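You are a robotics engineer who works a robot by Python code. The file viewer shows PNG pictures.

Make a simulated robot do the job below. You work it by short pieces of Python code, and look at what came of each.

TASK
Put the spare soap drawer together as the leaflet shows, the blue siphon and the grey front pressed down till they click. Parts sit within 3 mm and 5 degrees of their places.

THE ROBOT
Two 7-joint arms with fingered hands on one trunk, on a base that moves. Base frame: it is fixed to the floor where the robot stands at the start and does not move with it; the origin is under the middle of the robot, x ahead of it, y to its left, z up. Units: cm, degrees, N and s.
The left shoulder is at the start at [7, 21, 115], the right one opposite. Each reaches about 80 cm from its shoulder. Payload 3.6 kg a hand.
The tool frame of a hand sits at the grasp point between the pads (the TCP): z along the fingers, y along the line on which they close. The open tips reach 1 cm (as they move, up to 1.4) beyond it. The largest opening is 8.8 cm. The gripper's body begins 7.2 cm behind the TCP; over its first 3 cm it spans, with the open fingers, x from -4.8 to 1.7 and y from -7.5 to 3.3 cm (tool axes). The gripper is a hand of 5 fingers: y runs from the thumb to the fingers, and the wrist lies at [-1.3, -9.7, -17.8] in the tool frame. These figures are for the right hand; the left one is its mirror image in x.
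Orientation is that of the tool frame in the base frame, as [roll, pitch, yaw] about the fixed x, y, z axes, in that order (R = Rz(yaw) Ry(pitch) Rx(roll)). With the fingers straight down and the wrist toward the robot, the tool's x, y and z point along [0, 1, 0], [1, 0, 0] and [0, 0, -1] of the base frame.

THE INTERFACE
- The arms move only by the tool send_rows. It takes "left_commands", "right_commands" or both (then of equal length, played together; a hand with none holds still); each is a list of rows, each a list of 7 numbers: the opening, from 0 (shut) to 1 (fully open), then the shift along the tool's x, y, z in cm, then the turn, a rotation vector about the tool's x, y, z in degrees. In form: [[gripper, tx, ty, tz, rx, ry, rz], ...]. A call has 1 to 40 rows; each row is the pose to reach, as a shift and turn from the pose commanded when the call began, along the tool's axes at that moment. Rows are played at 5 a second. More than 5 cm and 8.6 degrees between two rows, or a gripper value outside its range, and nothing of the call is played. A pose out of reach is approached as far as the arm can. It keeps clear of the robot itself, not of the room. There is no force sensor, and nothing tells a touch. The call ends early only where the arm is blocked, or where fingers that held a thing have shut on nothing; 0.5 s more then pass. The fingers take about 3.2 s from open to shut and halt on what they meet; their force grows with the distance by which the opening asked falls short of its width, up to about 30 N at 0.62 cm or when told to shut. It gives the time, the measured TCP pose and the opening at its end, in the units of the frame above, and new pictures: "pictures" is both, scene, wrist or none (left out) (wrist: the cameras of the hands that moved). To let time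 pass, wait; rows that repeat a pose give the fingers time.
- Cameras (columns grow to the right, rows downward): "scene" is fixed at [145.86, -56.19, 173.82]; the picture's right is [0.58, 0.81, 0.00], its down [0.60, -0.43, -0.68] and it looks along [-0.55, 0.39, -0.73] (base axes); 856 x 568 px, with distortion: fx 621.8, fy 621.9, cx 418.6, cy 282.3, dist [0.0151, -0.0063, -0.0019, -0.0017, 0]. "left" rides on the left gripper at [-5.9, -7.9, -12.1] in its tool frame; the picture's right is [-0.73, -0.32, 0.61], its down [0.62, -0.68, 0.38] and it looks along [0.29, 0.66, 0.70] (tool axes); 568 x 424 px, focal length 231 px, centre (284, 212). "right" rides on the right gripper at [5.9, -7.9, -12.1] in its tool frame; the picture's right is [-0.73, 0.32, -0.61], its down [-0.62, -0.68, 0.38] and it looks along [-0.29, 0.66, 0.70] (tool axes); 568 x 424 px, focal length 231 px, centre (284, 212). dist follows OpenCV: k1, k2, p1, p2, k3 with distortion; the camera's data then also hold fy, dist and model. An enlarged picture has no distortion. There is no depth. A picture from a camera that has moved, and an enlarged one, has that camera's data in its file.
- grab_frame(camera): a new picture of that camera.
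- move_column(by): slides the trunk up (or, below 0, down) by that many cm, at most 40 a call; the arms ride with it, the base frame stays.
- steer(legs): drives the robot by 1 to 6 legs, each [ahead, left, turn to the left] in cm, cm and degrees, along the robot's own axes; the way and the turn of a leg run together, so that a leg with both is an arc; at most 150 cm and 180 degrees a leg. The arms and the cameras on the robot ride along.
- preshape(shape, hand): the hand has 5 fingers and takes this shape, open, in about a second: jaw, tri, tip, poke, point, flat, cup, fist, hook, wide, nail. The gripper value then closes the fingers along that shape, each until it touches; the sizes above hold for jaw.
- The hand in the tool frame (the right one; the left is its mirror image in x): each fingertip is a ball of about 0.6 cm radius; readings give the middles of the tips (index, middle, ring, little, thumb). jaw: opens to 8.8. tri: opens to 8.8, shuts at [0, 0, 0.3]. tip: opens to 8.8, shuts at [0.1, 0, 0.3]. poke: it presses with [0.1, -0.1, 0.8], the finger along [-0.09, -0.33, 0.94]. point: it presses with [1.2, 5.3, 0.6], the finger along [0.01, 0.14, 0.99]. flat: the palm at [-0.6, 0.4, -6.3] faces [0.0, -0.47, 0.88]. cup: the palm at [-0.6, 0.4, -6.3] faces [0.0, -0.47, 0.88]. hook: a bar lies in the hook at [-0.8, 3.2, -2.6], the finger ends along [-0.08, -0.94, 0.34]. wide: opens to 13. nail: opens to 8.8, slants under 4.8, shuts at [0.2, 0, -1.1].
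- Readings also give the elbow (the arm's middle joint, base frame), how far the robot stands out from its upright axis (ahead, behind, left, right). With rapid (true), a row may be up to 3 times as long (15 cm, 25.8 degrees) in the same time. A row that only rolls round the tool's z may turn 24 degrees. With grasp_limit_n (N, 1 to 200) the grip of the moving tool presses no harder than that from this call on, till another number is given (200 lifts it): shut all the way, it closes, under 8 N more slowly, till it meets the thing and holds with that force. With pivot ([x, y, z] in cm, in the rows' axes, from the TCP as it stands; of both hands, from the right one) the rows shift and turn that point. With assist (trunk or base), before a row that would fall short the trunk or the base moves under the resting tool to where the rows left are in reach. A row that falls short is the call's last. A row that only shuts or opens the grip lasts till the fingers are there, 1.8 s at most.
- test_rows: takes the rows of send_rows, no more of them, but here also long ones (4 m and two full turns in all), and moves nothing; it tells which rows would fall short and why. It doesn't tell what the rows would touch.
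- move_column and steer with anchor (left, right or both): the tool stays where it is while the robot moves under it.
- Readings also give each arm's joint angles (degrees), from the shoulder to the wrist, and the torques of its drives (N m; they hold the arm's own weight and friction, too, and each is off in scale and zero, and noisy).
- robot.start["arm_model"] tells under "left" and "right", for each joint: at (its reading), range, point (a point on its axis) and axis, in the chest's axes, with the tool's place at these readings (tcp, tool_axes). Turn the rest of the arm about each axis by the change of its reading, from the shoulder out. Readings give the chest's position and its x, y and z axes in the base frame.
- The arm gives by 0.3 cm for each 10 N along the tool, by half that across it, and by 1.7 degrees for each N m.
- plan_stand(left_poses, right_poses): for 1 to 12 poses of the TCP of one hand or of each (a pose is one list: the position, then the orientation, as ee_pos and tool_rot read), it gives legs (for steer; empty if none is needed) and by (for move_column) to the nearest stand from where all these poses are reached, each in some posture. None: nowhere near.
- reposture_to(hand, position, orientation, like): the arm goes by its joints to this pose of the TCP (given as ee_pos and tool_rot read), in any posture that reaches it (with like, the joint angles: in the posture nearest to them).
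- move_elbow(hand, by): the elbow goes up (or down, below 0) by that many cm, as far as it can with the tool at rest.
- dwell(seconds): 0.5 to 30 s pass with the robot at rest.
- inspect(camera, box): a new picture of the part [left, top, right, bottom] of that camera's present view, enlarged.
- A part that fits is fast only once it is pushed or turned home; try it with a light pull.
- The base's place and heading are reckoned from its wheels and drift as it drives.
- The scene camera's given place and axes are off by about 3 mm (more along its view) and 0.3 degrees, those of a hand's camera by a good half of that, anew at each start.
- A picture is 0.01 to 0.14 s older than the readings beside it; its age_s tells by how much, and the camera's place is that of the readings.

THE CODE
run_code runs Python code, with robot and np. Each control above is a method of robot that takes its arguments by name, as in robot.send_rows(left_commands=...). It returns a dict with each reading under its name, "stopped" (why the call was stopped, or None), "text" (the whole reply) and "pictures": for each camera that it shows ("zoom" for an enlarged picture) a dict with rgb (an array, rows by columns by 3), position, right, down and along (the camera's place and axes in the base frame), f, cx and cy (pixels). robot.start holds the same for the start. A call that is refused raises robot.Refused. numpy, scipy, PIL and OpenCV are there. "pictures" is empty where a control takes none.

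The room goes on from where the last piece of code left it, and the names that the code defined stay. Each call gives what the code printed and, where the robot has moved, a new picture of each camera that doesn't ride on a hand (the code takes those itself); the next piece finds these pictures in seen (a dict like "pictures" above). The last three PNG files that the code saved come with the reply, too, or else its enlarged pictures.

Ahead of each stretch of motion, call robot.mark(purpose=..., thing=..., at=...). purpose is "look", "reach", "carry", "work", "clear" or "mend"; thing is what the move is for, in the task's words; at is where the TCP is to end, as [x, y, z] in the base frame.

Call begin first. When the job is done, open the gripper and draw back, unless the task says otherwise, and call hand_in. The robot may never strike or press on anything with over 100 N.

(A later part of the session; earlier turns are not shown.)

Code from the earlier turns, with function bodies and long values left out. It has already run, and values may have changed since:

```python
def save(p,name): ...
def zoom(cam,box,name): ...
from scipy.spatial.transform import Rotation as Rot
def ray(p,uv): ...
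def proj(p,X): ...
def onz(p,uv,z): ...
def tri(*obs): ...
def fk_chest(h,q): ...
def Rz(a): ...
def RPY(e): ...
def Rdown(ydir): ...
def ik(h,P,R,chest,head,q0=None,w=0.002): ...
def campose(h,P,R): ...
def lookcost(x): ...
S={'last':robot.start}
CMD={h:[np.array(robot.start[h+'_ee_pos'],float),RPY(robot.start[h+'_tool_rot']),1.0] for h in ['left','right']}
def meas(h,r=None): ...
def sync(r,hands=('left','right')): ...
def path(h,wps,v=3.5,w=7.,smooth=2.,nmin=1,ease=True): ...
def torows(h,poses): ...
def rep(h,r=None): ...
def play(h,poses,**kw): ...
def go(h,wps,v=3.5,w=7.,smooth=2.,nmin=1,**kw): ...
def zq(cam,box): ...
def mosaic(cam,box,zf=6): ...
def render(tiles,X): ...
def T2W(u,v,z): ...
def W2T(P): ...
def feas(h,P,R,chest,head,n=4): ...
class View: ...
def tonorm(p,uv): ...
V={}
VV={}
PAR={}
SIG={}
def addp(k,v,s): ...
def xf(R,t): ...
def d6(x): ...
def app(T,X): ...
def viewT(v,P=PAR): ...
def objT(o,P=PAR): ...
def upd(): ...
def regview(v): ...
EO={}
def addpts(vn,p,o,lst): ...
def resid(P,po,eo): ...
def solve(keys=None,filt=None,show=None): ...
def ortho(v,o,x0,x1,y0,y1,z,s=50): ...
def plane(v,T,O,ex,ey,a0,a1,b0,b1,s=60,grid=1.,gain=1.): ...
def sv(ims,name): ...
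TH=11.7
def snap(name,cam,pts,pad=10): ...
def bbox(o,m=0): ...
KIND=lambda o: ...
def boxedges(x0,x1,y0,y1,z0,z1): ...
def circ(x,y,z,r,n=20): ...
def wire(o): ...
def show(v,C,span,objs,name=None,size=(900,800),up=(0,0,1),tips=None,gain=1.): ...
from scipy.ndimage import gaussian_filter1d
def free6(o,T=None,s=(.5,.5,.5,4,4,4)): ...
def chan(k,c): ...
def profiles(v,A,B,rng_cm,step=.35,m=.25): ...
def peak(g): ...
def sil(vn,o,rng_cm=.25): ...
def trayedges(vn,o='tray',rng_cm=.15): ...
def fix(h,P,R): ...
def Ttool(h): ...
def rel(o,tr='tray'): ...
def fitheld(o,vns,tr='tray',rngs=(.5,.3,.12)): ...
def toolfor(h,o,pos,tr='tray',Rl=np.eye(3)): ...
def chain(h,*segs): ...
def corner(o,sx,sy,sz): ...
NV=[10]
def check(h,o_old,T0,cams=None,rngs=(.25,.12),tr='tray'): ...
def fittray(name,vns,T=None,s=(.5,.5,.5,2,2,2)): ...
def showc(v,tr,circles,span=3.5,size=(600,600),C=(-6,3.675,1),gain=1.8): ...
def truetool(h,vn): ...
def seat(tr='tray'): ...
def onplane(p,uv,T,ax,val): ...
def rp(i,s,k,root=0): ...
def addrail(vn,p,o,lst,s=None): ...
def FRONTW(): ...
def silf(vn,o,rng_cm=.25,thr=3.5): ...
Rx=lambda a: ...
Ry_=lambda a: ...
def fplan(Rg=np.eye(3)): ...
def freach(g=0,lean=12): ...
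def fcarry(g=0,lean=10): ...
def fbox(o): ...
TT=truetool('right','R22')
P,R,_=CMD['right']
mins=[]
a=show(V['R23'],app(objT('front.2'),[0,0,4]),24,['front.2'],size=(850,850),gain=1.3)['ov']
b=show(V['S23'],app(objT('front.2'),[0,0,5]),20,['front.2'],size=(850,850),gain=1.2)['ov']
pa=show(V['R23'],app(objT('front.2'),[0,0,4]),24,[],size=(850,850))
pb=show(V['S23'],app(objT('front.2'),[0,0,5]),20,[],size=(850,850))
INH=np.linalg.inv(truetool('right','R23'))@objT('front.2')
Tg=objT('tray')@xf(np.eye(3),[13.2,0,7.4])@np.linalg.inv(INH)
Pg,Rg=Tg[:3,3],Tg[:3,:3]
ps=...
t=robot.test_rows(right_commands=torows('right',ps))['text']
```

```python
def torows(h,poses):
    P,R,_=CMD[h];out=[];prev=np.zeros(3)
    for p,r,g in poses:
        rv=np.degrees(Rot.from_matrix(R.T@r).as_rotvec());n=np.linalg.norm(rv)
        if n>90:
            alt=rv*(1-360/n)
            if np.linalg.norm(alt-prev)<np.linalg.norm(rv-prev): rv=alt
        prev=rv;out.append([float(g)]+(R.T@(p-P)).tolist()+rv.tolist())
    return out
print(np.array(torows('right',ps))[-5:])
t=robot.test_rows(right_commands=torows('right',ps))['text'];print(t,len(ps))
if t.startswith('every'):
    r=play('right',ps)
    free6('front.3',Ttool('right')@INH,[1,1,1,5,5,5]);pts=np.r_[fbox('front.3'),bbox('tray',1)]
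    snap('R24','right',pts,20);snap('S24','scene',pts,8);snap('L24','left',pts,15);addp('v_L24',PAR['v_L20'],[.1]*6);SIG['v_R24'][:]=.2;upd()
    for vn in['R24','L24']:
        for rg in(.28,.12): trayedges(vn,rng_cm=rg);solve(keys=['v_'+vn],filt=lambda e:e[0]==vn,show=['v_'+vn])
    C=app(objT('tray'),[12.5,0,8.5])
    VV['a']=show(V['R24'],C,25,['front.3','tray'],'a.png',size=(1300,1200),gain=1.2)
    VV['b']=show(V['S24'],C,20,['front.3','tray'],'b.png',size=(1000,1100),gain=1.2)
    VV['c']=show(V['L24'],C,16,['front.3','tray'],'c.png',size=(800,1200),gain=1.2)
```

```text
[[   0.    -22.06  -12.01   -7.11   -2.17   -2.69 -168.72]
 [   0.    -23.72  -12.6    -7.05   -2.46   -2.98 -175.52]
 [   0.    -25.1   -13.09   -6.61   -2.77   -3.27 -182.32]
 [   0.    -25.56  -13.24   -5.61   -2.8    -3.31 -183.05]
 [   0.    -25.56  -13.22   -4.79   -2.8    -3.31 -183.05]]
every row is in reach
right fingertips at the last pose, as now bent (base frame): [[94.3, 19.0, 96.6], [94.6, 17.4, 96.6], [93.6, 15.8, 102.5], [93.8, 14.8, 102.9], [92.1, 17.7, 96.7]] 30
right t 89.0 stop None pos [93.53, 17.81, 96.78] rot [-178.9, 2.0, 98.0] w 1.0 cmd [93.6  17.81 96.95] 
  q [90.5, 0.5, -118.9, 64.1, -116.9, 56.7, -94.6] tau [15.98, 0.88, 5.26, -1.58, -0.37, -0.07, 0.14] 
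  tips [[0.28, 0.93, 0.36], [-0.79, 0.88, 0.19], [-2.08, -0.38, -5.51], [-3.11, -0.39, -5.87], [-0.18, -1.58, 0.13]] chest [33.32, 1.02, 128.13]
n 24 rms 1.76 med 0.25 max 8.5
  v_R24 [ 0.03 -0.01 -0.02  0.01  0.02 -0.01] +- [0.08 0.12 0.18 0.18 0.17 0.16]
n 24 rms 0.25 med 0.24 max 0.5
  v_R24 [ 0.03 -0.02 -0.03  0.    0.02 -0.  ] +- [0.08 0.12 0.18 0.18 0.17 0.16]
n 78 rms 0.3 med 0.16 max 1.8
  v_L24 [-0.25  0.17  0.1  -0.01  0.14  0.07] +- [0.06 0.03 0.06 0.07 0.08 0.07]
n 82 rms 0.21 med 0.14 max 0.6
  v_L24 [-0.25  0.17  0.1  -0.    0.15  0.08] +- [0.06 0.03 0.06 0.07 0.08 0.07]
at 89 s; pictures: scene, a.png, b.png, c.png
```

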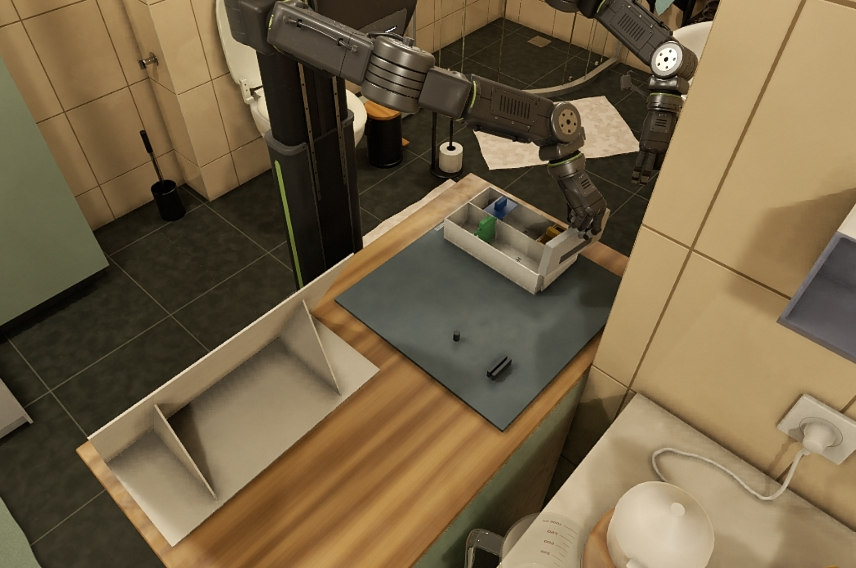

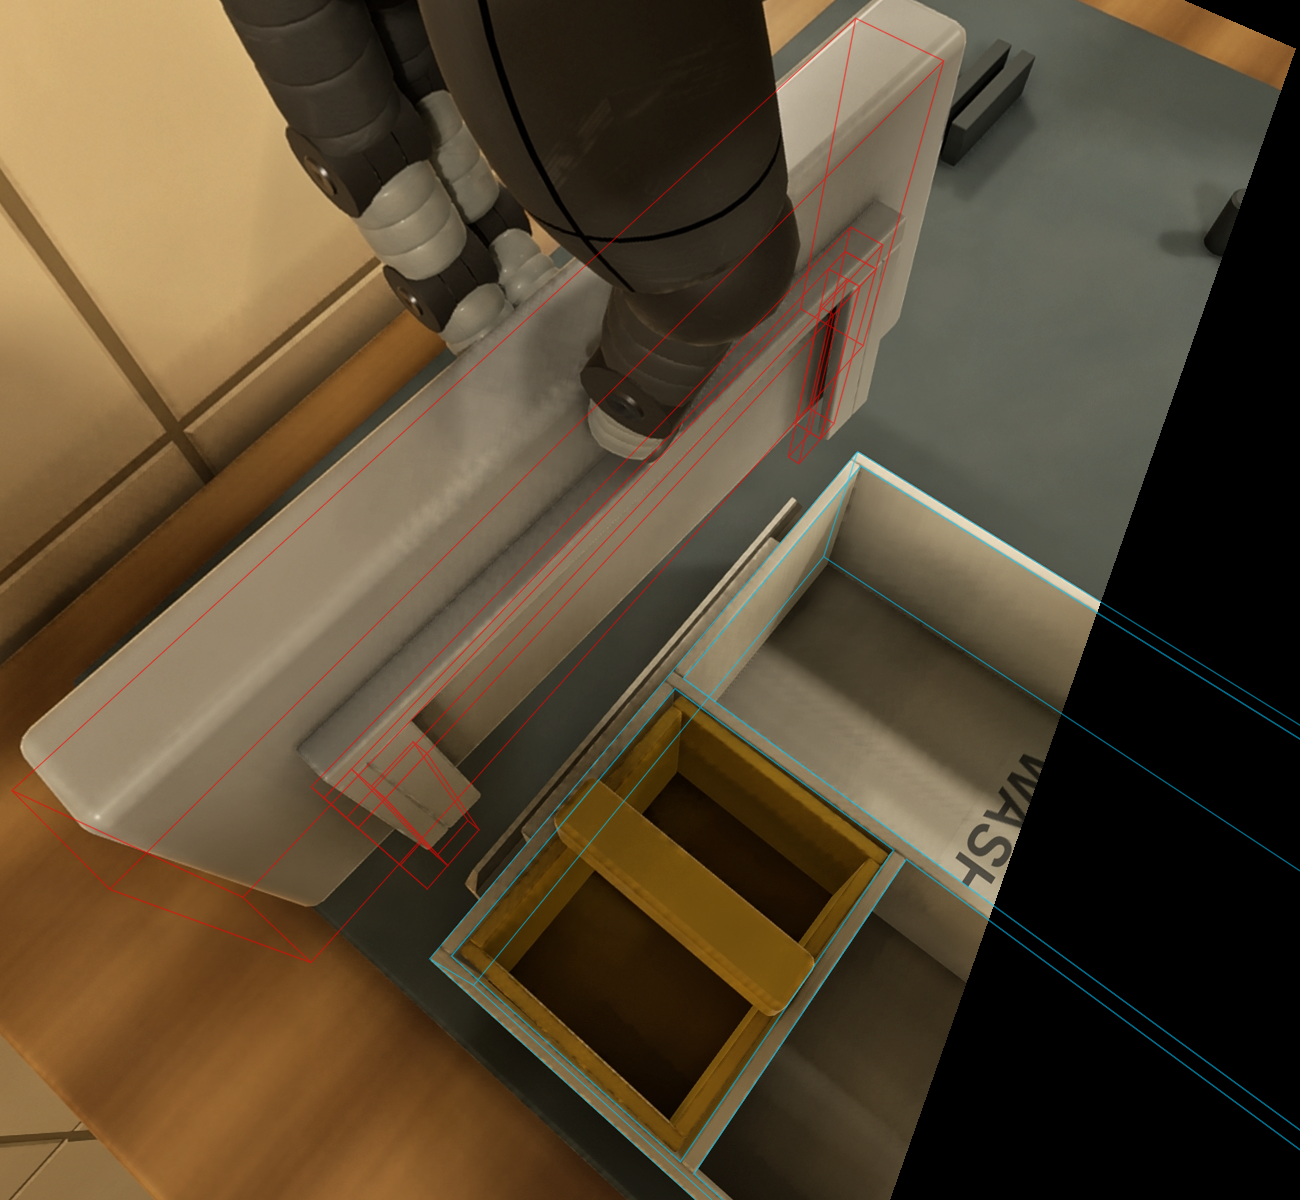

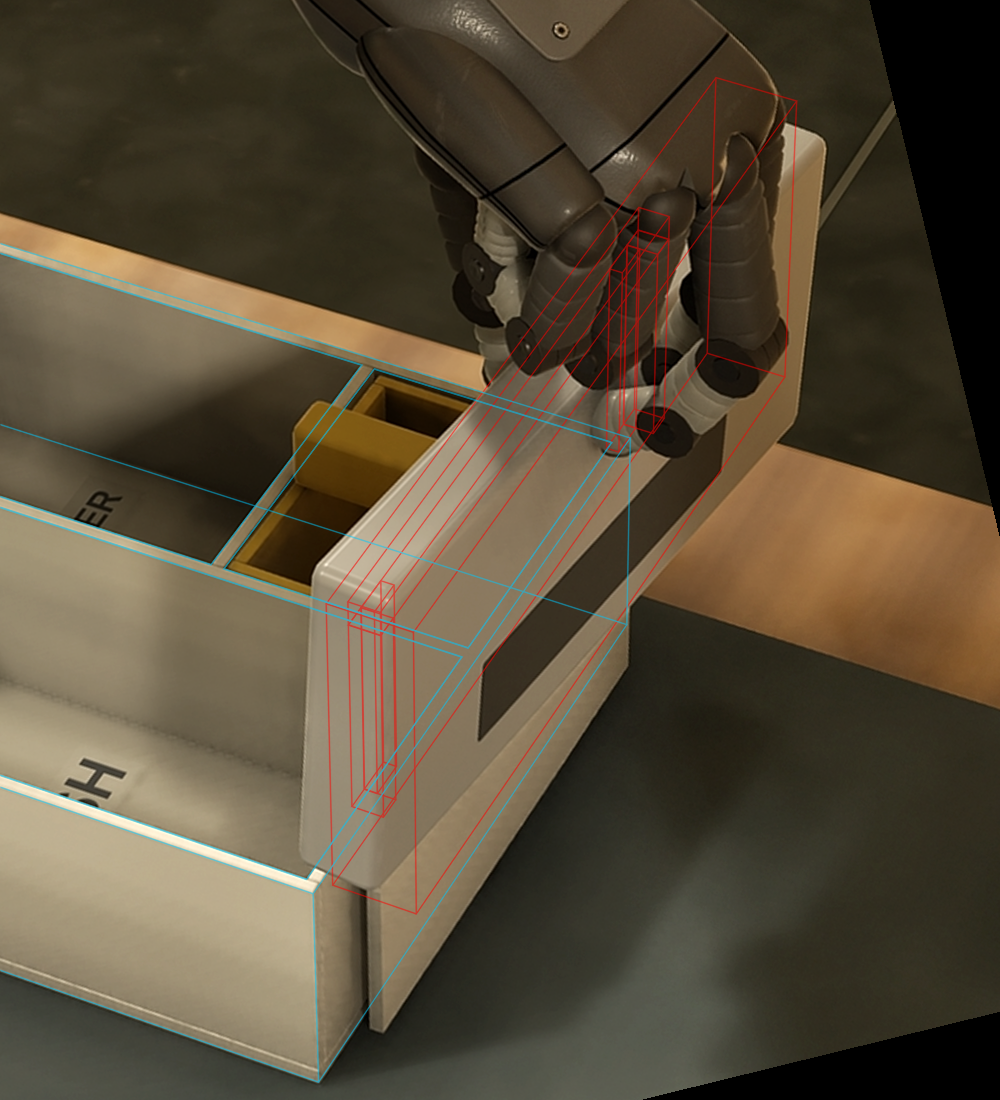

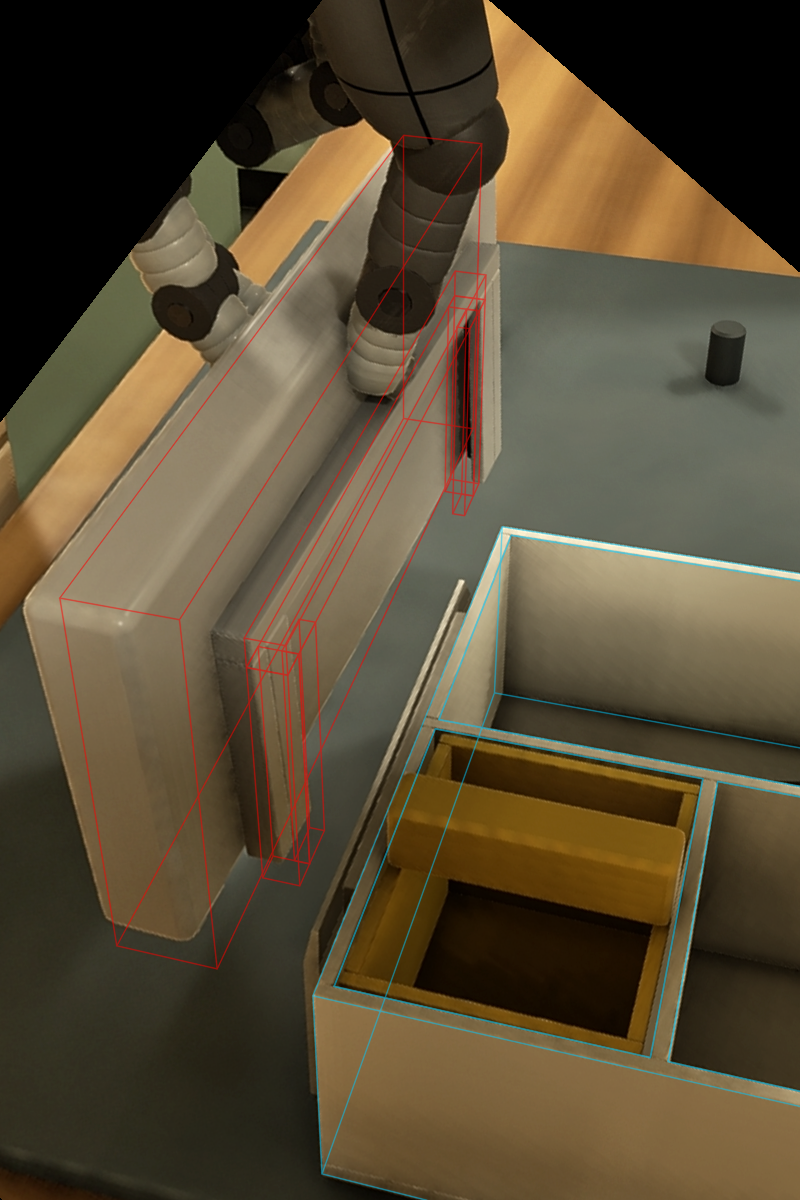

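```python
def genedges(vn,o,segs,key,rng_cm=.1,thr=2.5,step=.3,m=.12):
    v=V[vn];T=objT(o);out=[]
    for AB in segs:
        AB=np.array(AB,float);pr=profiles(v,*app(T,AB),rng_cm,step=step,m=m)
        if pr is None: continue
        xy,nn,off,c,ok,ff,X=pr;pts=[]
        for x,ci,okk in zip(xy,c,ok):
            if not okk: continue
            g=np.linalg.norm(np.gradient(gaussian_filter1d(ci,.9,axis=0),axis=0),axis=1)/1.7;pk=peak(g)
            if pk is None or g[pk[0]]<thr: continue
            pts.append(x+nn*np.interp(pk[1],np.arange(len(off)),off))
        if len(pts)>=2: out.append((vn,o,lambda P,AB=AB:AB,np.array(pts),1.5/ff))
    EO[(vn,o,key)]=out;return sum(len(e[3]) for e in out)
def railedges(vn,o,rg=.1):
    d,yo,yi,ys,zb,zr,tl,z0=PAR['rail']
    segs=[[[-d,s*yi,z0],[-d,s*yo,z0]] for s in(1,-1)]+[[[-d,yi,z0],[-d,yi,zb]],[[-d,-yo,z0],[-d,-yo,1.2]]]
    if vn[0]=='L': segs+=[[[-d,yo,z0],[0,yo,z0]]]
    return genedges(vn,o,segs,'rail',rg)
def trayout(vn,rg=.1,tr='tray'):
    segs=[[[12,7.5,5.4],[12,6.3,5.4]],[[12,-7.5,5.4],[12,-6,5.4]]]+([[[12,7.5,5.4],[2,7.5,5.4]]] if vn[0]=='R' else [[[12,7.5,5.4],[12,7.5,0]]])
    return genedges(vn,tr,segs,'out',rg)
o='front.3'
addrail('R24',VV['a'],o,[(('i',1,0),(480,795)),(('o',1,0),(431,849)),(('i',1,1),(411,719)),(('o',1,2,1),(297,748)),(('i',-1,0),(829,439)),(('o',-1,0),(866,400)),(('o',-1,2),(906,216)),(('i',-1,1),(853,293))],.002)
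addrail('L24',VV['c'],o,[(('o',1,0),(283,859)),(('o',1,0,1),(247,854)),(('i',1,0),(311,808)),(('o',1,2),(252,637)),(('o',1,2,1),(212,632)),(('i',-1,0),(484,485)),(('o',-1,0),(501,453)),(('o',-1,2),(499,244))],.002)
vns=['R24','S24','L24'];print(trayout('R24'),trayout('L24'),trayedges('S24'))
solve(keys=[o,'v_R24','v_L24'],filt=lambda e:e[0] in vns,show=[o]);rel(o)
def fitfront(o,vns,rgs=(.2,.1),tr='tray'):
    for rg in rgs:
        n=[silf(vn,o,rg) for vn in vns]+[railedges(vn,o,rg) for vn in vns if vn[0]!='S']
        solve(keys=[o]+['v_'+vn for vn in vns if vn[0]!='S'],filt=lambda e:e[0] in vns,show=[o] if rg==rgs[-1] else [''])
    print(n);T=rel(o,tr);print('groove mouths',app(T,[[-.2,6.05,-.1],[-.2,-6.05,-.1]]));return T
fitfront(o,vns)
sv([show(V['R24'],C,25,[o,'tray'],size=(900,900),gain=1.2)['ov'],show(V['S24'],C,20,[o,'tray'],size=(800,900),gain=1.2)['ov']],'a.png')
show(V['L24'],C,16,[o,'tray'],'c.png',size=(800,1200),gain=1.2);
X,e=tri((V['R24'].virt(C,25,(1300,1200)),(793,499)),(V['L24'].virt(C,16,(800,1200)),(461,580)));print(app(np.linalg.inv(objT('tray')),X),e)
```

```text
33 24 142
n 337 rms 0.31 med 0.15 max 2.2
  front.3 [ 0.05 -0.57  0.23 -3.59  1.51 -4.05] +- [0.02 0.02 0.03 0.17 0.26 0.13]
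front.3 in tray: pos [13.19 -0.58  7.47] rpy [-3.89  1.36 -4.33]
n 538 rms 0.7 med 0.17 max 4.4
n 532 rms 0.57 med 0.17 max 4.3
  front.3 [ 0.06 -0.54  0.25 -3.72  1.47 -4.14] +- [0.01 0.01 0.01 0.09 0.09 0.04]
[53, 43, 50, 24, 25]
front.3 in tray: pos [13.19 -0.54  7.48] rpy [-4.02  1.32 -4.42]
groove mouths [[13.44  5.48  6.96]
 [12.53 -6.55  7.81]]
[12.55 -5.69  4.91] [0.02, 0.02]
at 89 s; pictures: a.png, c.png
```

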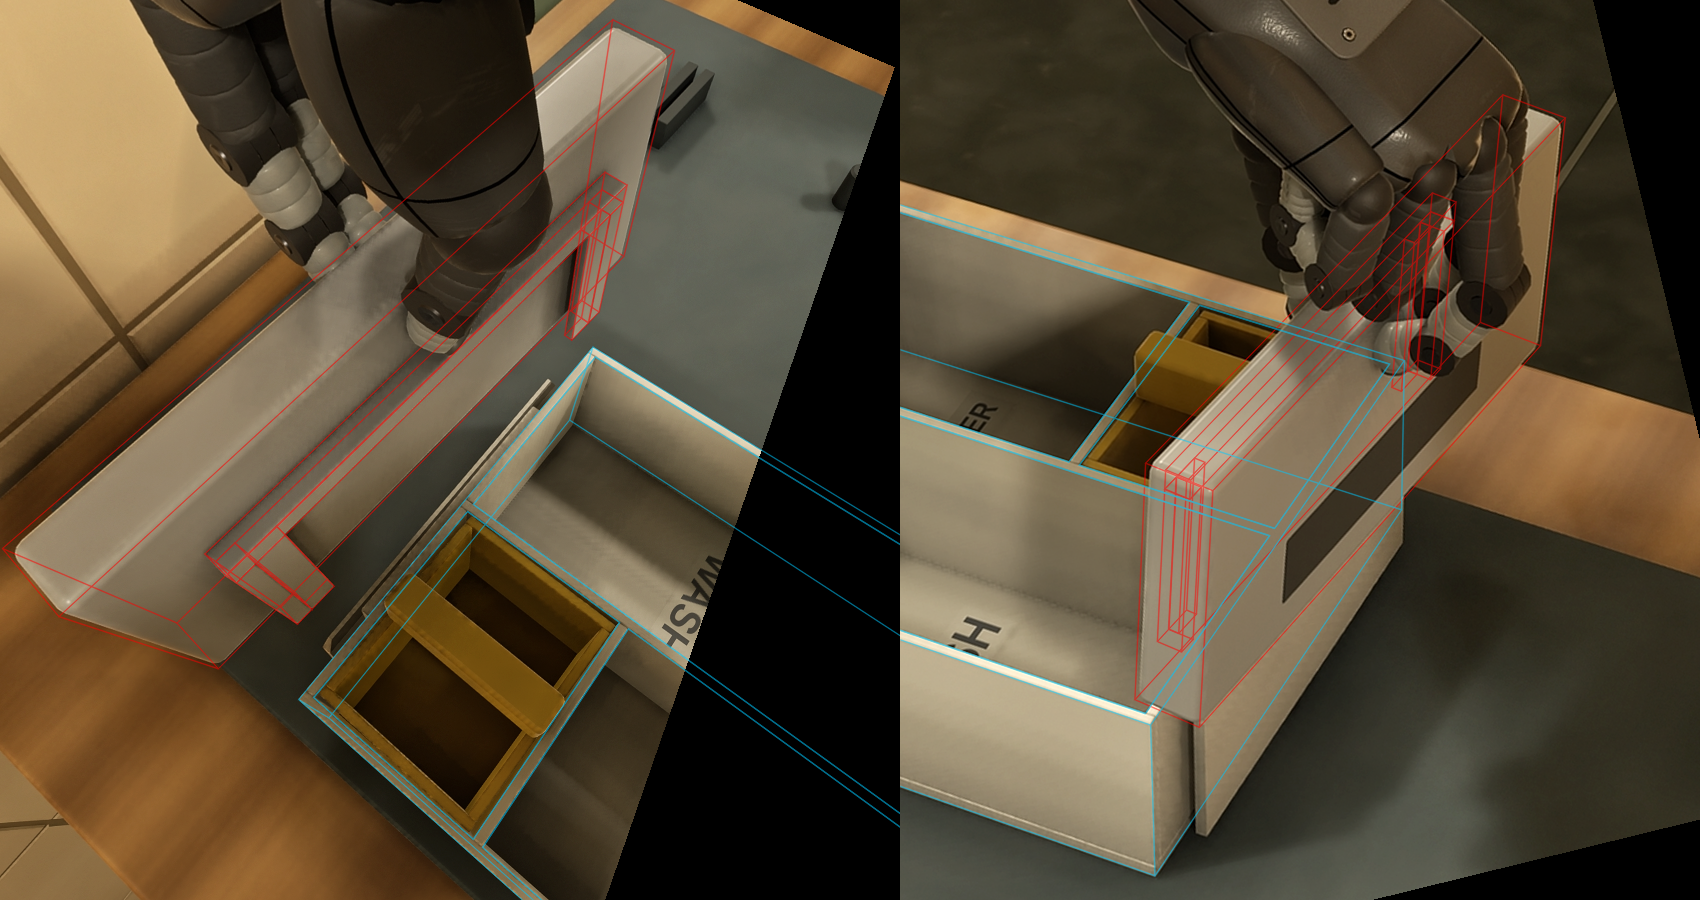

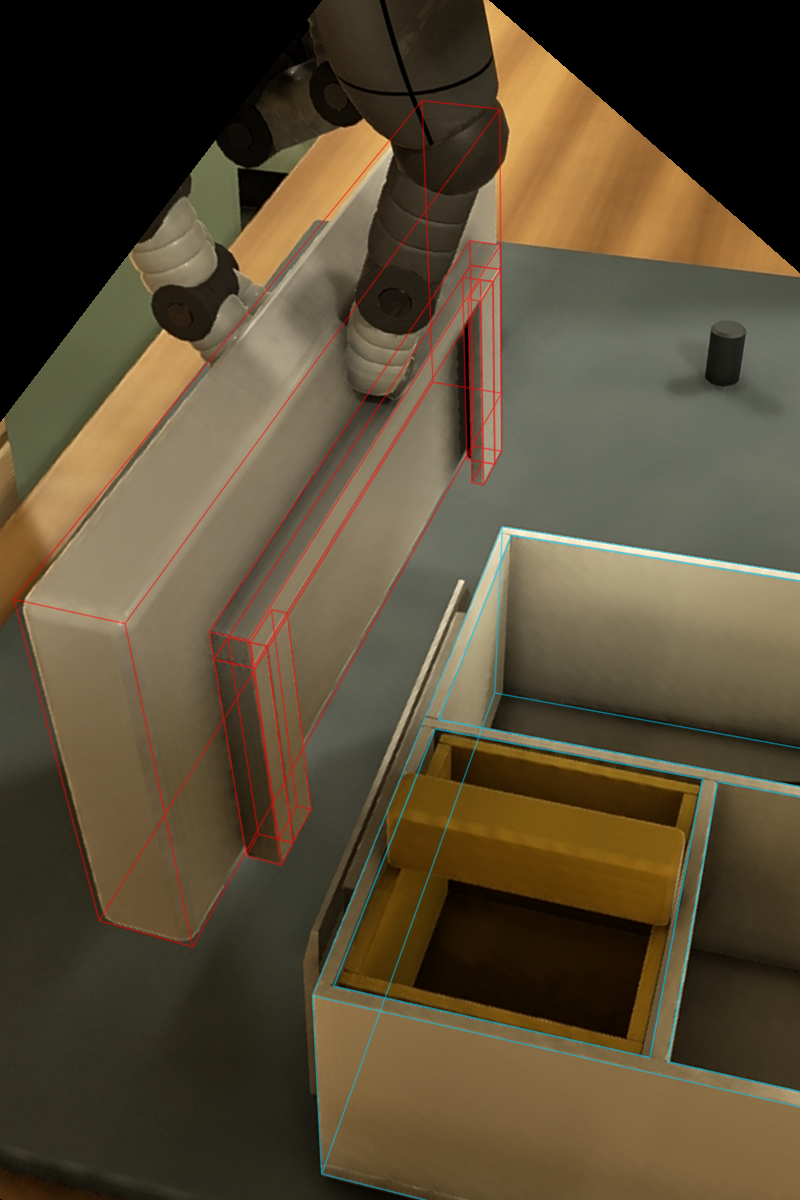

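```python
NV[0]=24
def checkf(o_old,T0,rgs=(.35,.2,.1),tr='tray'):
    NV[0]+=1;n=NV[0];o='front.%d'%n
    free6(o,Ttool('right')@np.linalg.inv(T0)@objT(o_old),[.4,.4,.4,3,3,3]);pts=np.r_[fbox(o),bbox('tray',1)];vns=['R%d'%n,'S%d'%n,'L%d'%n]
    for vn,c in zip(vns,['right','scene','left']):
        snap(vn,c,pts,12)
        if c!='scene':
            addp('v_'+vn,PAR['v_'+vn[0]+'24'],[.12]*6);upd()
            for rg in(.2,.1):
                trayedges(vn,tr,rg);trayout(vn,rg,tr);solve(keys=['v_'+vn],filt=lambda e:e[0]==vn,show=[''])
    T=fitfront(o,vns,rgs,tr);C=app(objT(o),[0,0,2])
    sv([show(V[vns[0]],C,24,[o,tr],size=(900,900),gain=1.3)['ov'],show(V[vns[1]],C,20,[o,tr],size=(800,900),gain=1.2)['ov']],'a.png')
    show(V[vns[2]],app(objT('tray'),[12.5,5,5]),9,[o,tr],'b.png',size=(800,1100),gain=1.4)
    return o,T,vns
T0=Ttool('right');A=toolfor('right','front.3',[12.82,0,6.0])
r=play('right',path('right',[(*A,0.)],nmin=5))
of,T,vns=checkf('front.3',T0)
```

```text
right t 90.3 stop None pos [93.06, 17.87, 95.49] rot [-180.0, -2.3, 102.5] w 1.0 cmd [93.02 17.85 95.51] 
  q [89.4, 4.0, -119.4, 68.9, -122.0, 50.3, -91.7] tau [14.86, 0.63, 5.34, -1.32, -0.35, -0.16, 0.06] 
  tips [[0.28, 0.93, 0.36], [-0.79, 0.88, 0.19], [-2.08, -0.38, -5.51], [-3.11, -0.39, -5.87], [-0.18, -1.58, 0.13]] chest [33.32, 1.02, 128.13]
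n 51 rms 1.99 med 0.2 max 11.2
n 50 rms 0.22 med 0.15 max 0.5
n 86 rms 0.19 med 0.12 max 0.5
n 82 rms 0.29 med 0.11 max 2.0
n 319 rms 2.76 med 0.23 max 18.1
n 318 rms 0.61 med 0.18 max 3.6
n 321 rms 0.59 med 0.19 max 3.5
  front.25 [-0.12 -0.03 -0.1  -0.24 -0.01  0.14] +- [0.01 0.01 0.01 0.1  0.1  0.04]
[55, 35, 51, 24, 24]
front.25 in tray: pos [12.78 -0.02  6.06] rpy [0.05 0.25 0.27]
groove mouths [[12.55  6.03  5.96]
 [12.6  -6.07  5.95]]
at 90 s; pictures: scene, a.png, b.png
```

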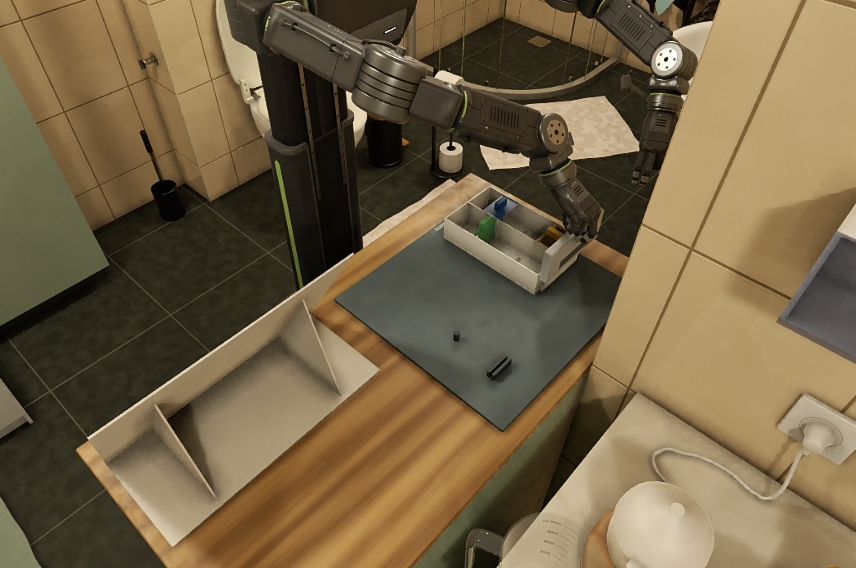

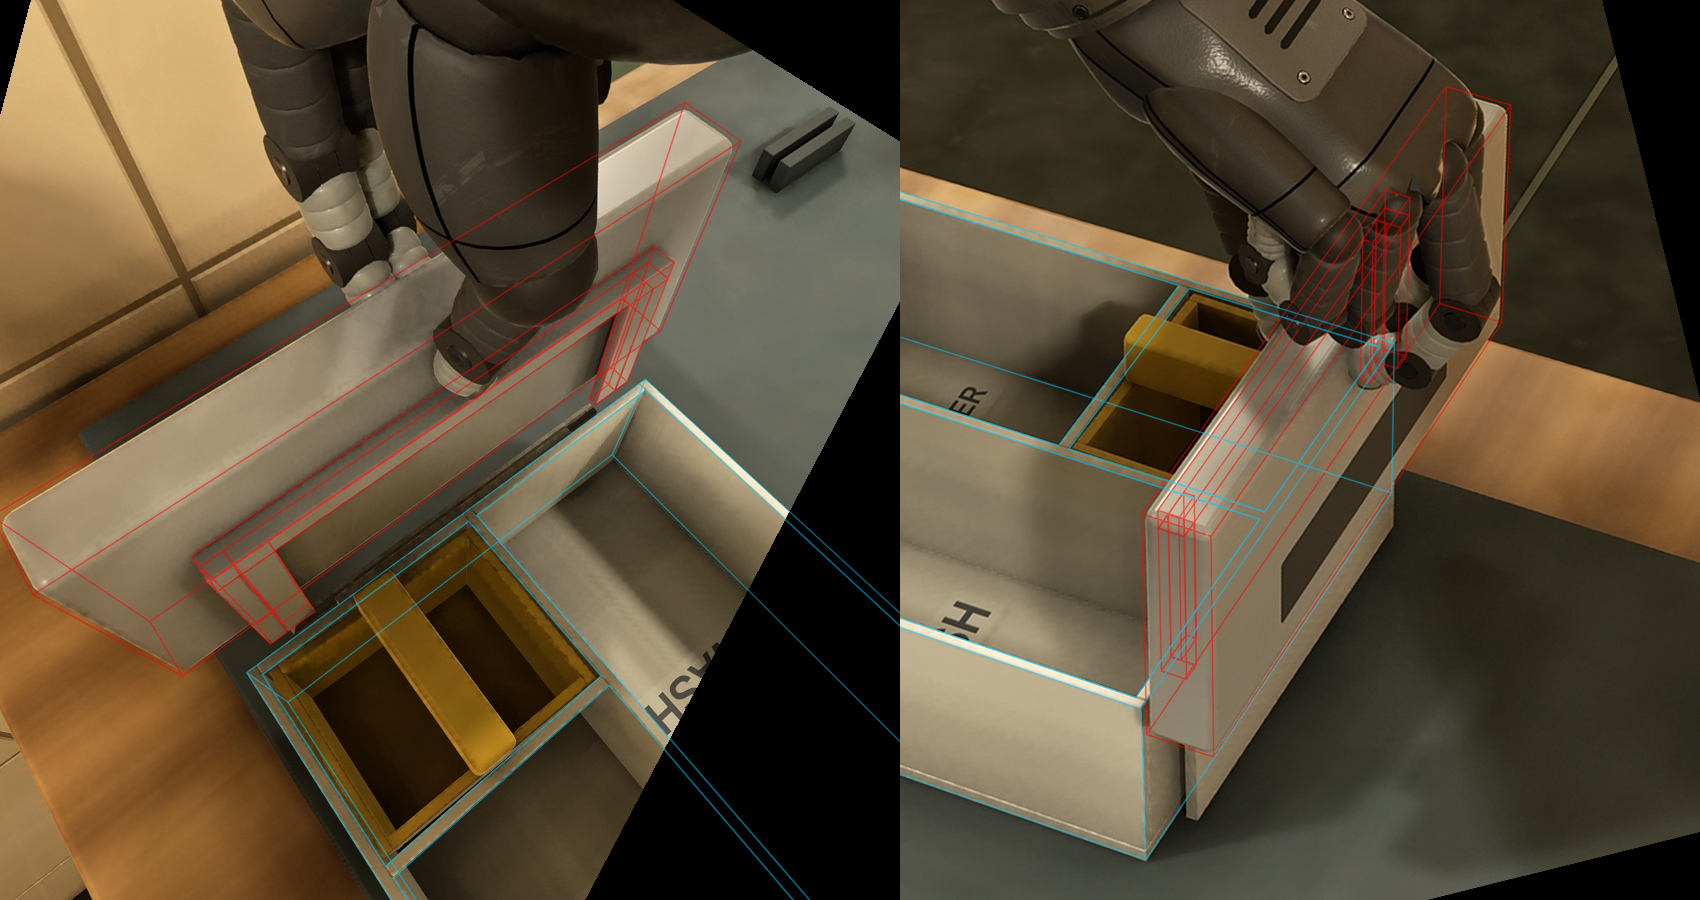

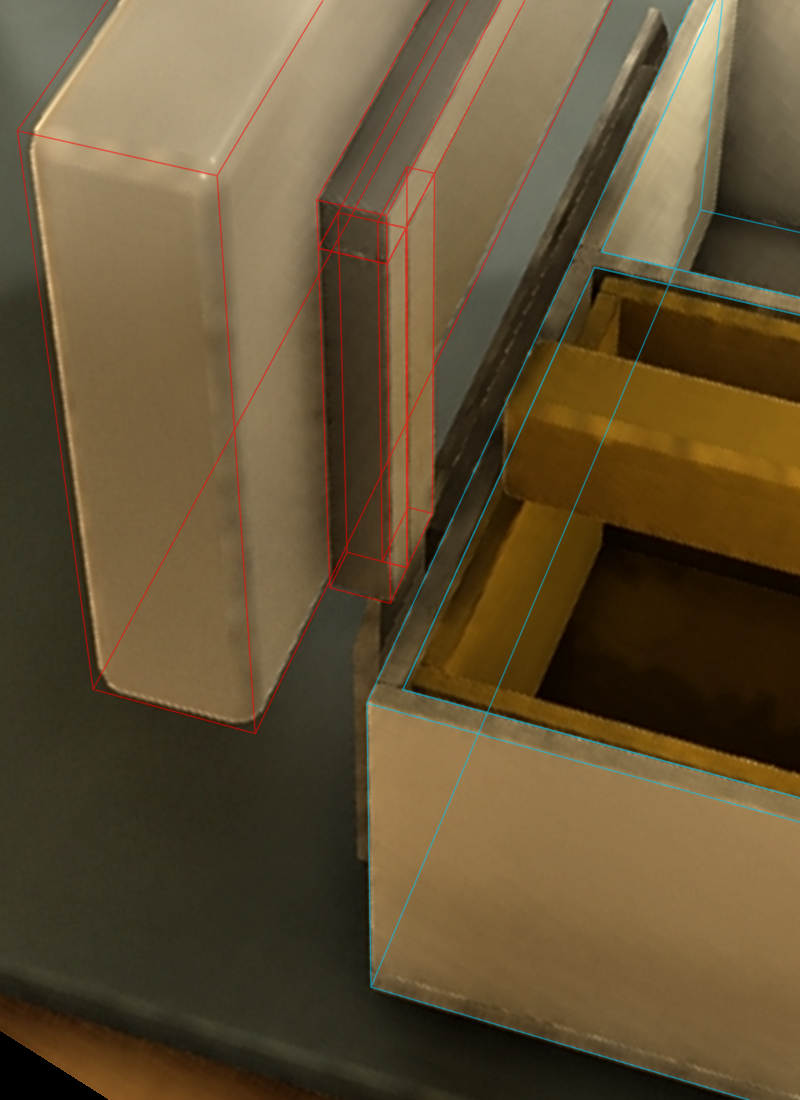

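```python
T0=Ttool('right');A=toolfor('right',of,[12.81,0,5.7]);B=toolfor('right',of,[12.78,0,3.7])
r=play('right',chain('right',([(*A,0.)],dict(nmin=1)),([(*B,0.)],dict(v=.28,ease=False))))
of,T,vns=checkf(of,T0,rgs=(.25,.1))
```

```text
right t 92.7 stop None pos [92.98, 17.76, 93.25] rot [179.6, -2.1, 102.6] w 0.91 cmd [92.99 17.86 93.15] 
  q [84.9, 4.0, -116.9, 66.3, -126.4, 50.6, -92.5] tau [11.91, -1.62, 4.51, 0.19, 0.04, -0.32, 0.05] 
  tips [[0.88, 0.92, 0.33], [-0.68, 1.17, 0.32], [-2.08, -0.38, -5.51], [-3.11, -0.39, -5.87], [-0.17, -1.38, 0.25]] chest [33.18, 1.13, 127.94]
n 43 rms 1.77 med 0.15 max 11.5
n 42 rms 0.2 med 0.12 max 0.6
n 96 rms 0.31 med 0.14 max 2.3
n 94 rms 0.32 med 0.12 max 2.6
n 218 rms 2.0 med 0.26 max 13.5
n 201 rms 0.97 med 0.19 max 5.6
  front.26 [ 0.1  -0.02  0.43 -1.05 -2.12 -0.27] +- [0.01 0.03 0.02 0.38 0.18 0.11]
[8, 10, 16, 5, 26]
front.26 in tray: pos [12.83 -0.15  4.24] rpy [-1.19 -2.28  0.1 ]
groove mouths [[12.62  5.9   4.  ]
 [12.64 -6.2   4.25]]
at 93 s; pictures: scene, a.png, b.png
```

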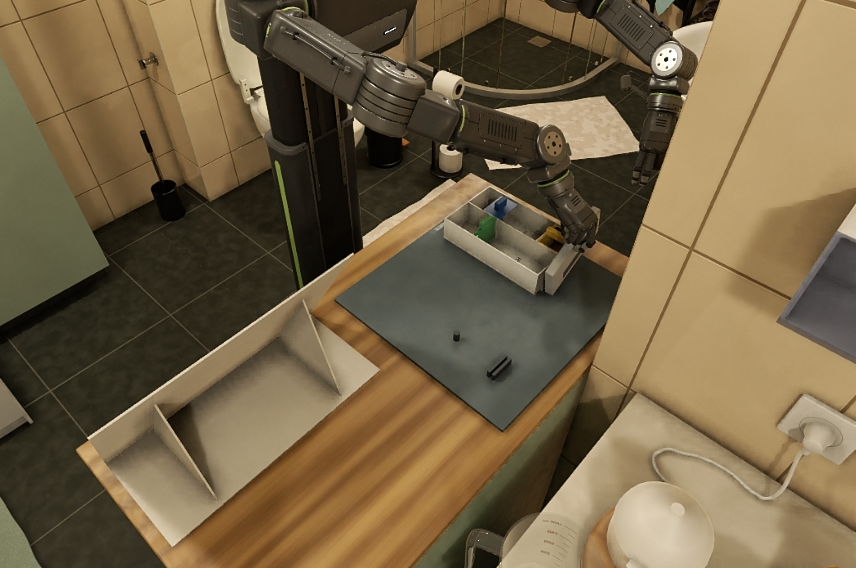

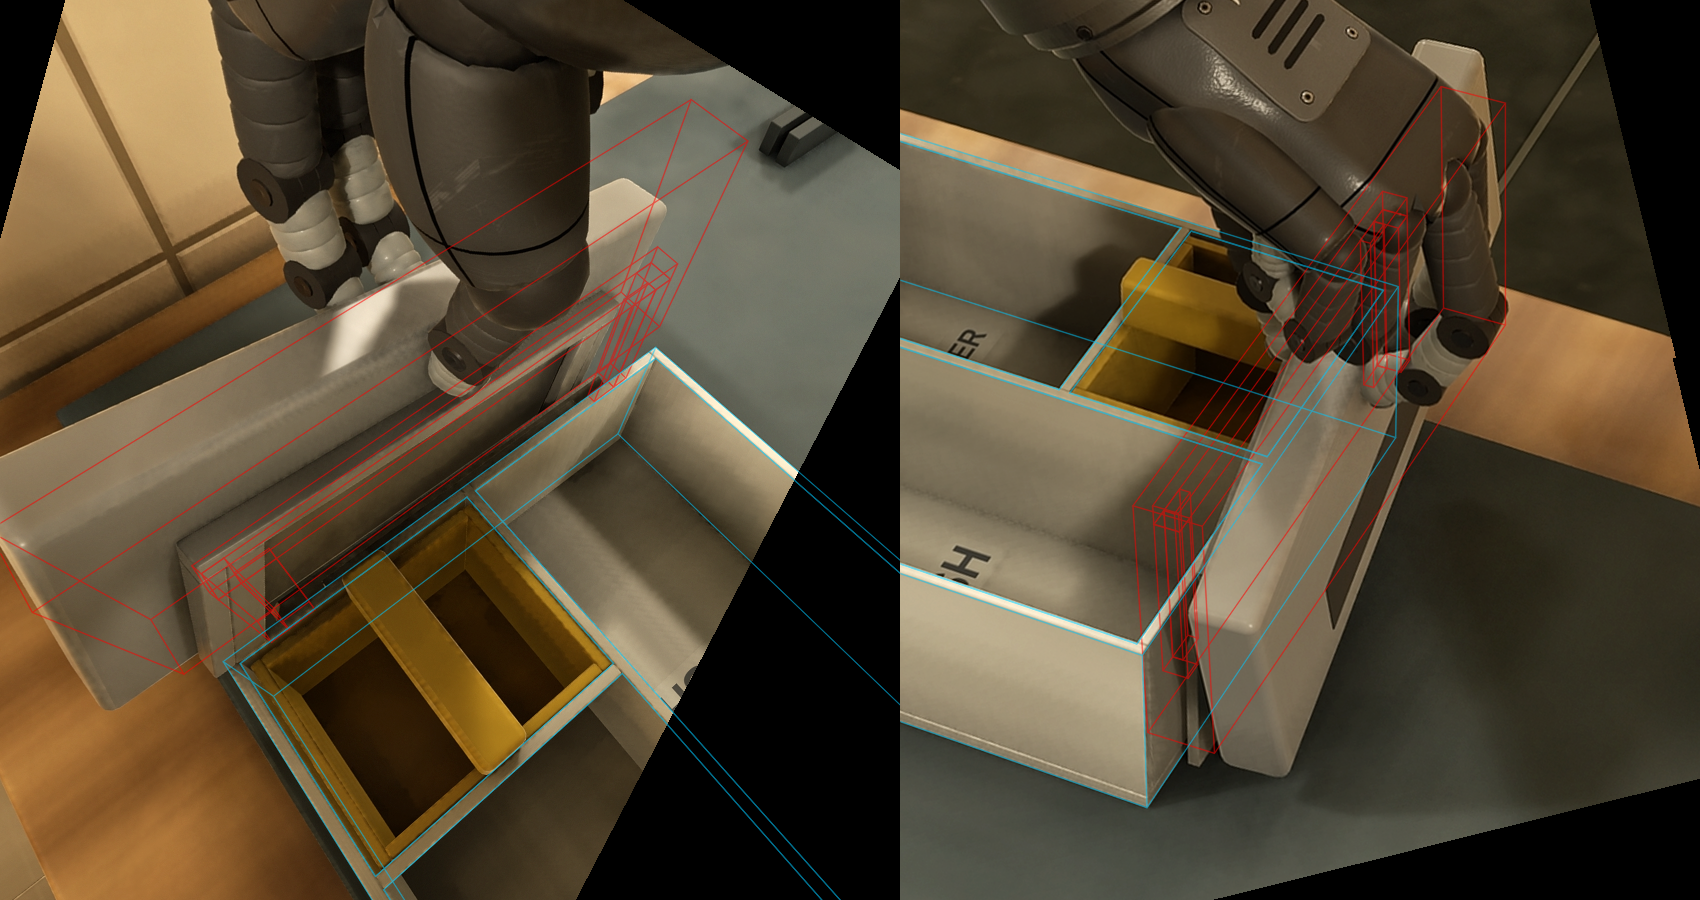

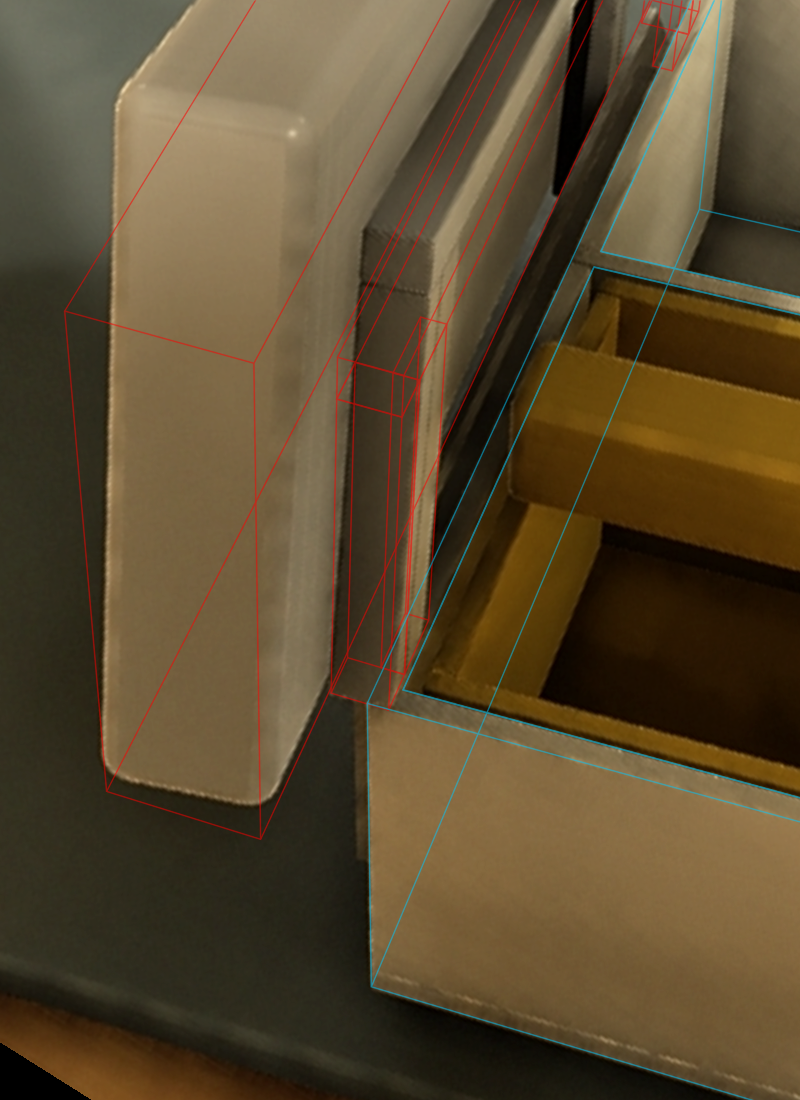

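```python
C=app(objT(of),[0,0,2]);pa=V['R26'].virt(C,24,(900,900));pl=V['L26'].virt(app(objT('tray'),[12.5,5,5]),9,(800,1100))
for k in list(EO):
    if k[1]==of: del EO[k]
free6(of,objT(of)@xf(Rx(12),[0,1,0]),[1,1,1,8,8,8])
addrail('R26',pa,of,[(('o',1,2,1),(175,544)),(('i',1,1),(264,537)),(('o',1,0,1),(213,676)),(('o',-1,2),(623,300)),(('i',-1,1),(580,346))],.003)
addrail('L26',pl,of,[(('o',1,2,1),(364,229)),(('o',1,2),(433,238)),(('o',1,0,1),(331,692)),(('o',1,0),(392,702)),(('o',1,1),(429,293))],.002)
solve(keys=[of],filt=lambda e:e[1]==of,show=[of]);T=fitfront(of,vns)
print(app(T,[[-.68,s*y,-.11] for s in(1,-1) for y in(5.2,6.59)]))
sv([show(V[vns[0]],C,24,[of,'tray'],size=(900,900),gain=1.3)['ov'],show(V[vns[1]],C,20,[of,'tray'],size=(800,900),gain=1.2)['ov']],'a.png')
Pm,Rm=meas('right');print(app(np.linalg.inv(objT(of)),Pm+np.array(S['last']['right_fingertips'])@Rm.T))
```

```text
n 20 rms 3.39 med 0.33 max 9.5
  front.26 [ 0.06  0.58 -0.14  4.38  3.04  4.68] +- [0.04 0.04 0.04 0.31 0.48 0.2 ]
n 343 rms 1.11 med 0.16 max 10.2
n 342 rms 1.09 med 0.16 max 10.3
  front.26 [ 0.09  0.64 -0.18  4.86  2.65  4.77] +- [0.01 0.01 0.01 0.09 0.1  0.05]
[46, 43, 48, 23, 26]
front.26 in tray: pos [12.91  1.51  4.16] rpy [15.53 -0.78  5.35]
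groove mouths [[12.15  7.32  5.68]
 [13.28 -4.28  2.44]]
[[11.75  6.46  5.44]
 [11.62  7.79  5.81]
 [12.72 -3.51  2.65]
 [12.85 -4.84  2.28]]
[[ 1.75  0.79  5.99]
 [ 1.87 -0.74  6.37]
 [ 0.24 -0.62 12.34]
 [ 0.14 -1.53 12.93]
 [-0.63 -0.03  6.28]]
at 93 s; pictures: a.png
```

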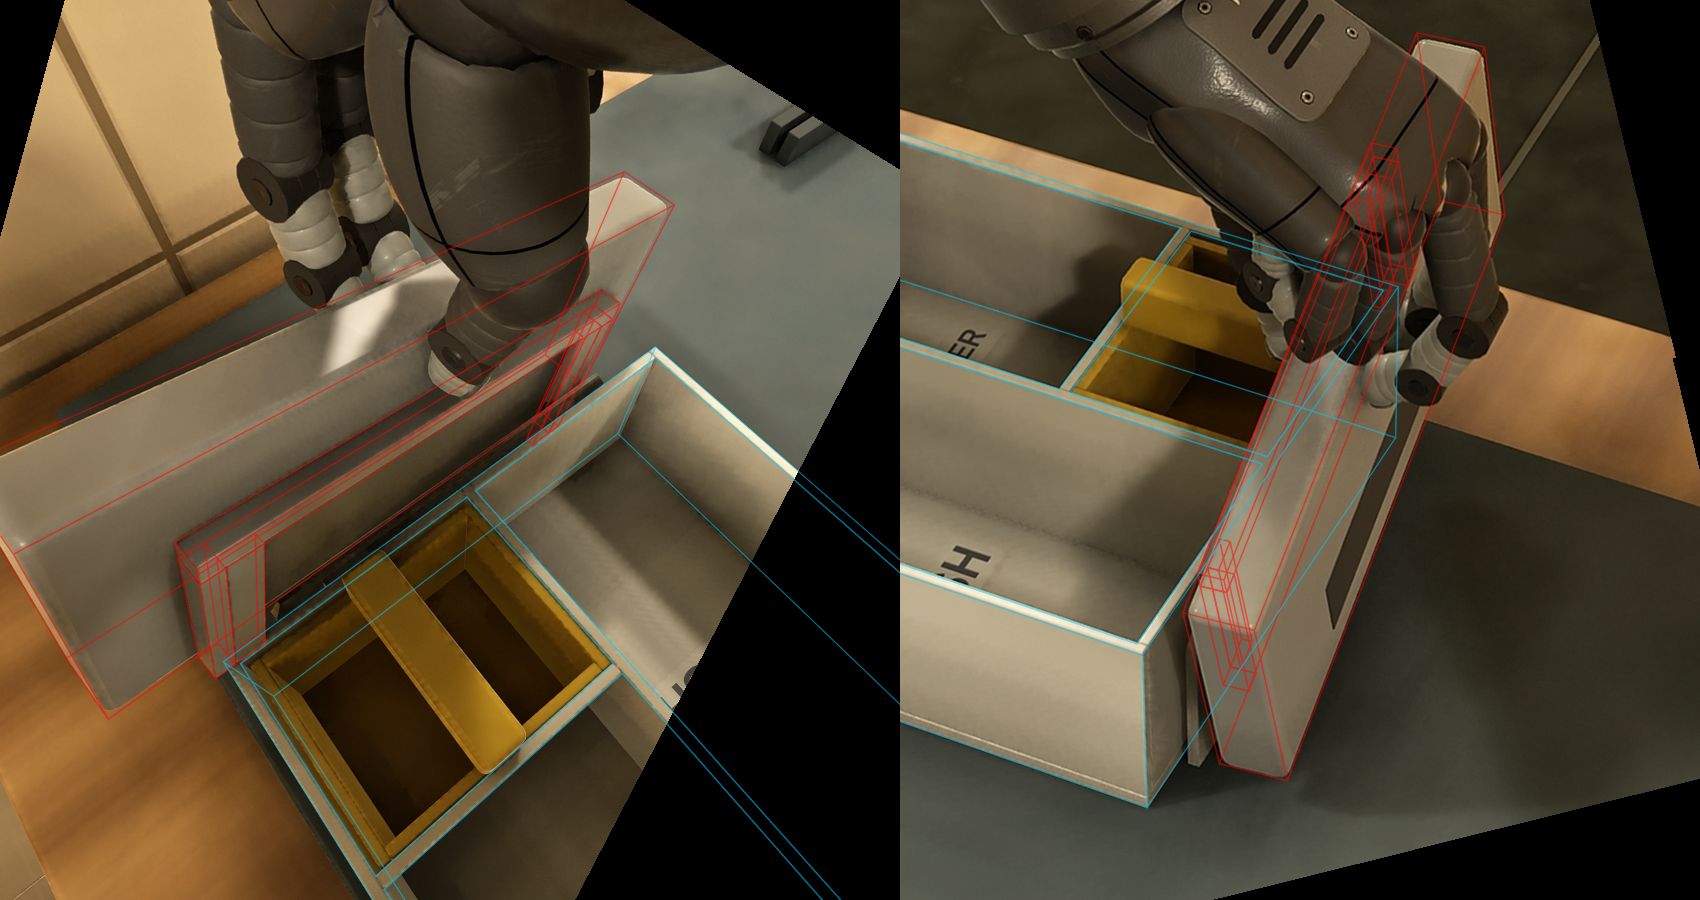

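```python
P,R,_=CMD['right'];T0=Ttool('right')
A=toolfor('right',of,[13.35,.25,6.7],Rl=RPY([2.5,0,2]))
robot.mark(purpose='mend',thing='grey front',at=A[0].tolist())
ps=path('right',[(P+Rz(TH)@[.2,0,1.2],R,0.),(*A,0.)],v=.6,w=2.5,smooth=.4)
t=robot.test_rows(right_commands=torows('right',ps+[(A[0]+[-.5,0,-8],A[1],0.)]))['text'];print(t,len(ps))
if t.startswith('every'):
    r=play('right',ps,grasp_limit_n=15)
    of,T,vns=checkf(of,T0,rgs=(.6,.4,.2,.1))
```

```text
every row is in reach
right fingertips at the last pose, as now bent (base frame): [[93.6, 19.0, 87.4], [94.0, 17.4, 87.7], [92.5, 16.9, 93.6], [92.7, 16.0, 94.2], [91.5, 17.6, 87.7]] 10
right t 95.1 stop None pos [93.35, 18.08, 95.84] rot [179.3, 10.9, 98.8] w 1.12 cmd [93.34 18.07 95.87] 
  q [85.2, -3.5, -113.6, 58.5, -124.4, 66.0, -100.8] tau [14.92, -0.27, 4.85, -1.43, -0.47, 0.1, 0.08] 
  tips [[0.67, 1.16, 0.42], [-0.8, 0.9, 0.29], [-2.08, -0.38, -5.51], [-3.11, -0.39, -5.87], [0.17, -1.46, 0.26]] chest [33.34, 1.16, 127.92]
n 51 rms 6.14 med 0.34 max 14.4
n 50 rms 0.57 med 0.22 max 2.7
n 98 rms 0.2 med 0.13 max 0.5
n 99 rms 0.2 med 0.11 max 0.6
n 301 rms 7.53 med 0.48 max 42.0
n 290 rms 4.05 med 0.54 max 18.4
n 258 rms 1.46 med 0.39 max 7.0
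n 251 rms 1.08 med 0.37 max 4.1
  front.27 [-0.69  0.52 -0.02  3.32  5.07 -1.13] +- [0.02 0.02 0.02 0.13 0.2  0.08]
[33, 19, 38, 6, 6]
front.27 in tray: pos [12.7   0.84  6.56] rpy [5.84 5.12 0.91]
groove mouths [[12.45  6.87  7.09]
 [12.53 -5.17  5.86]]
at 95 s; pictures: scene, a.png, b.png
```

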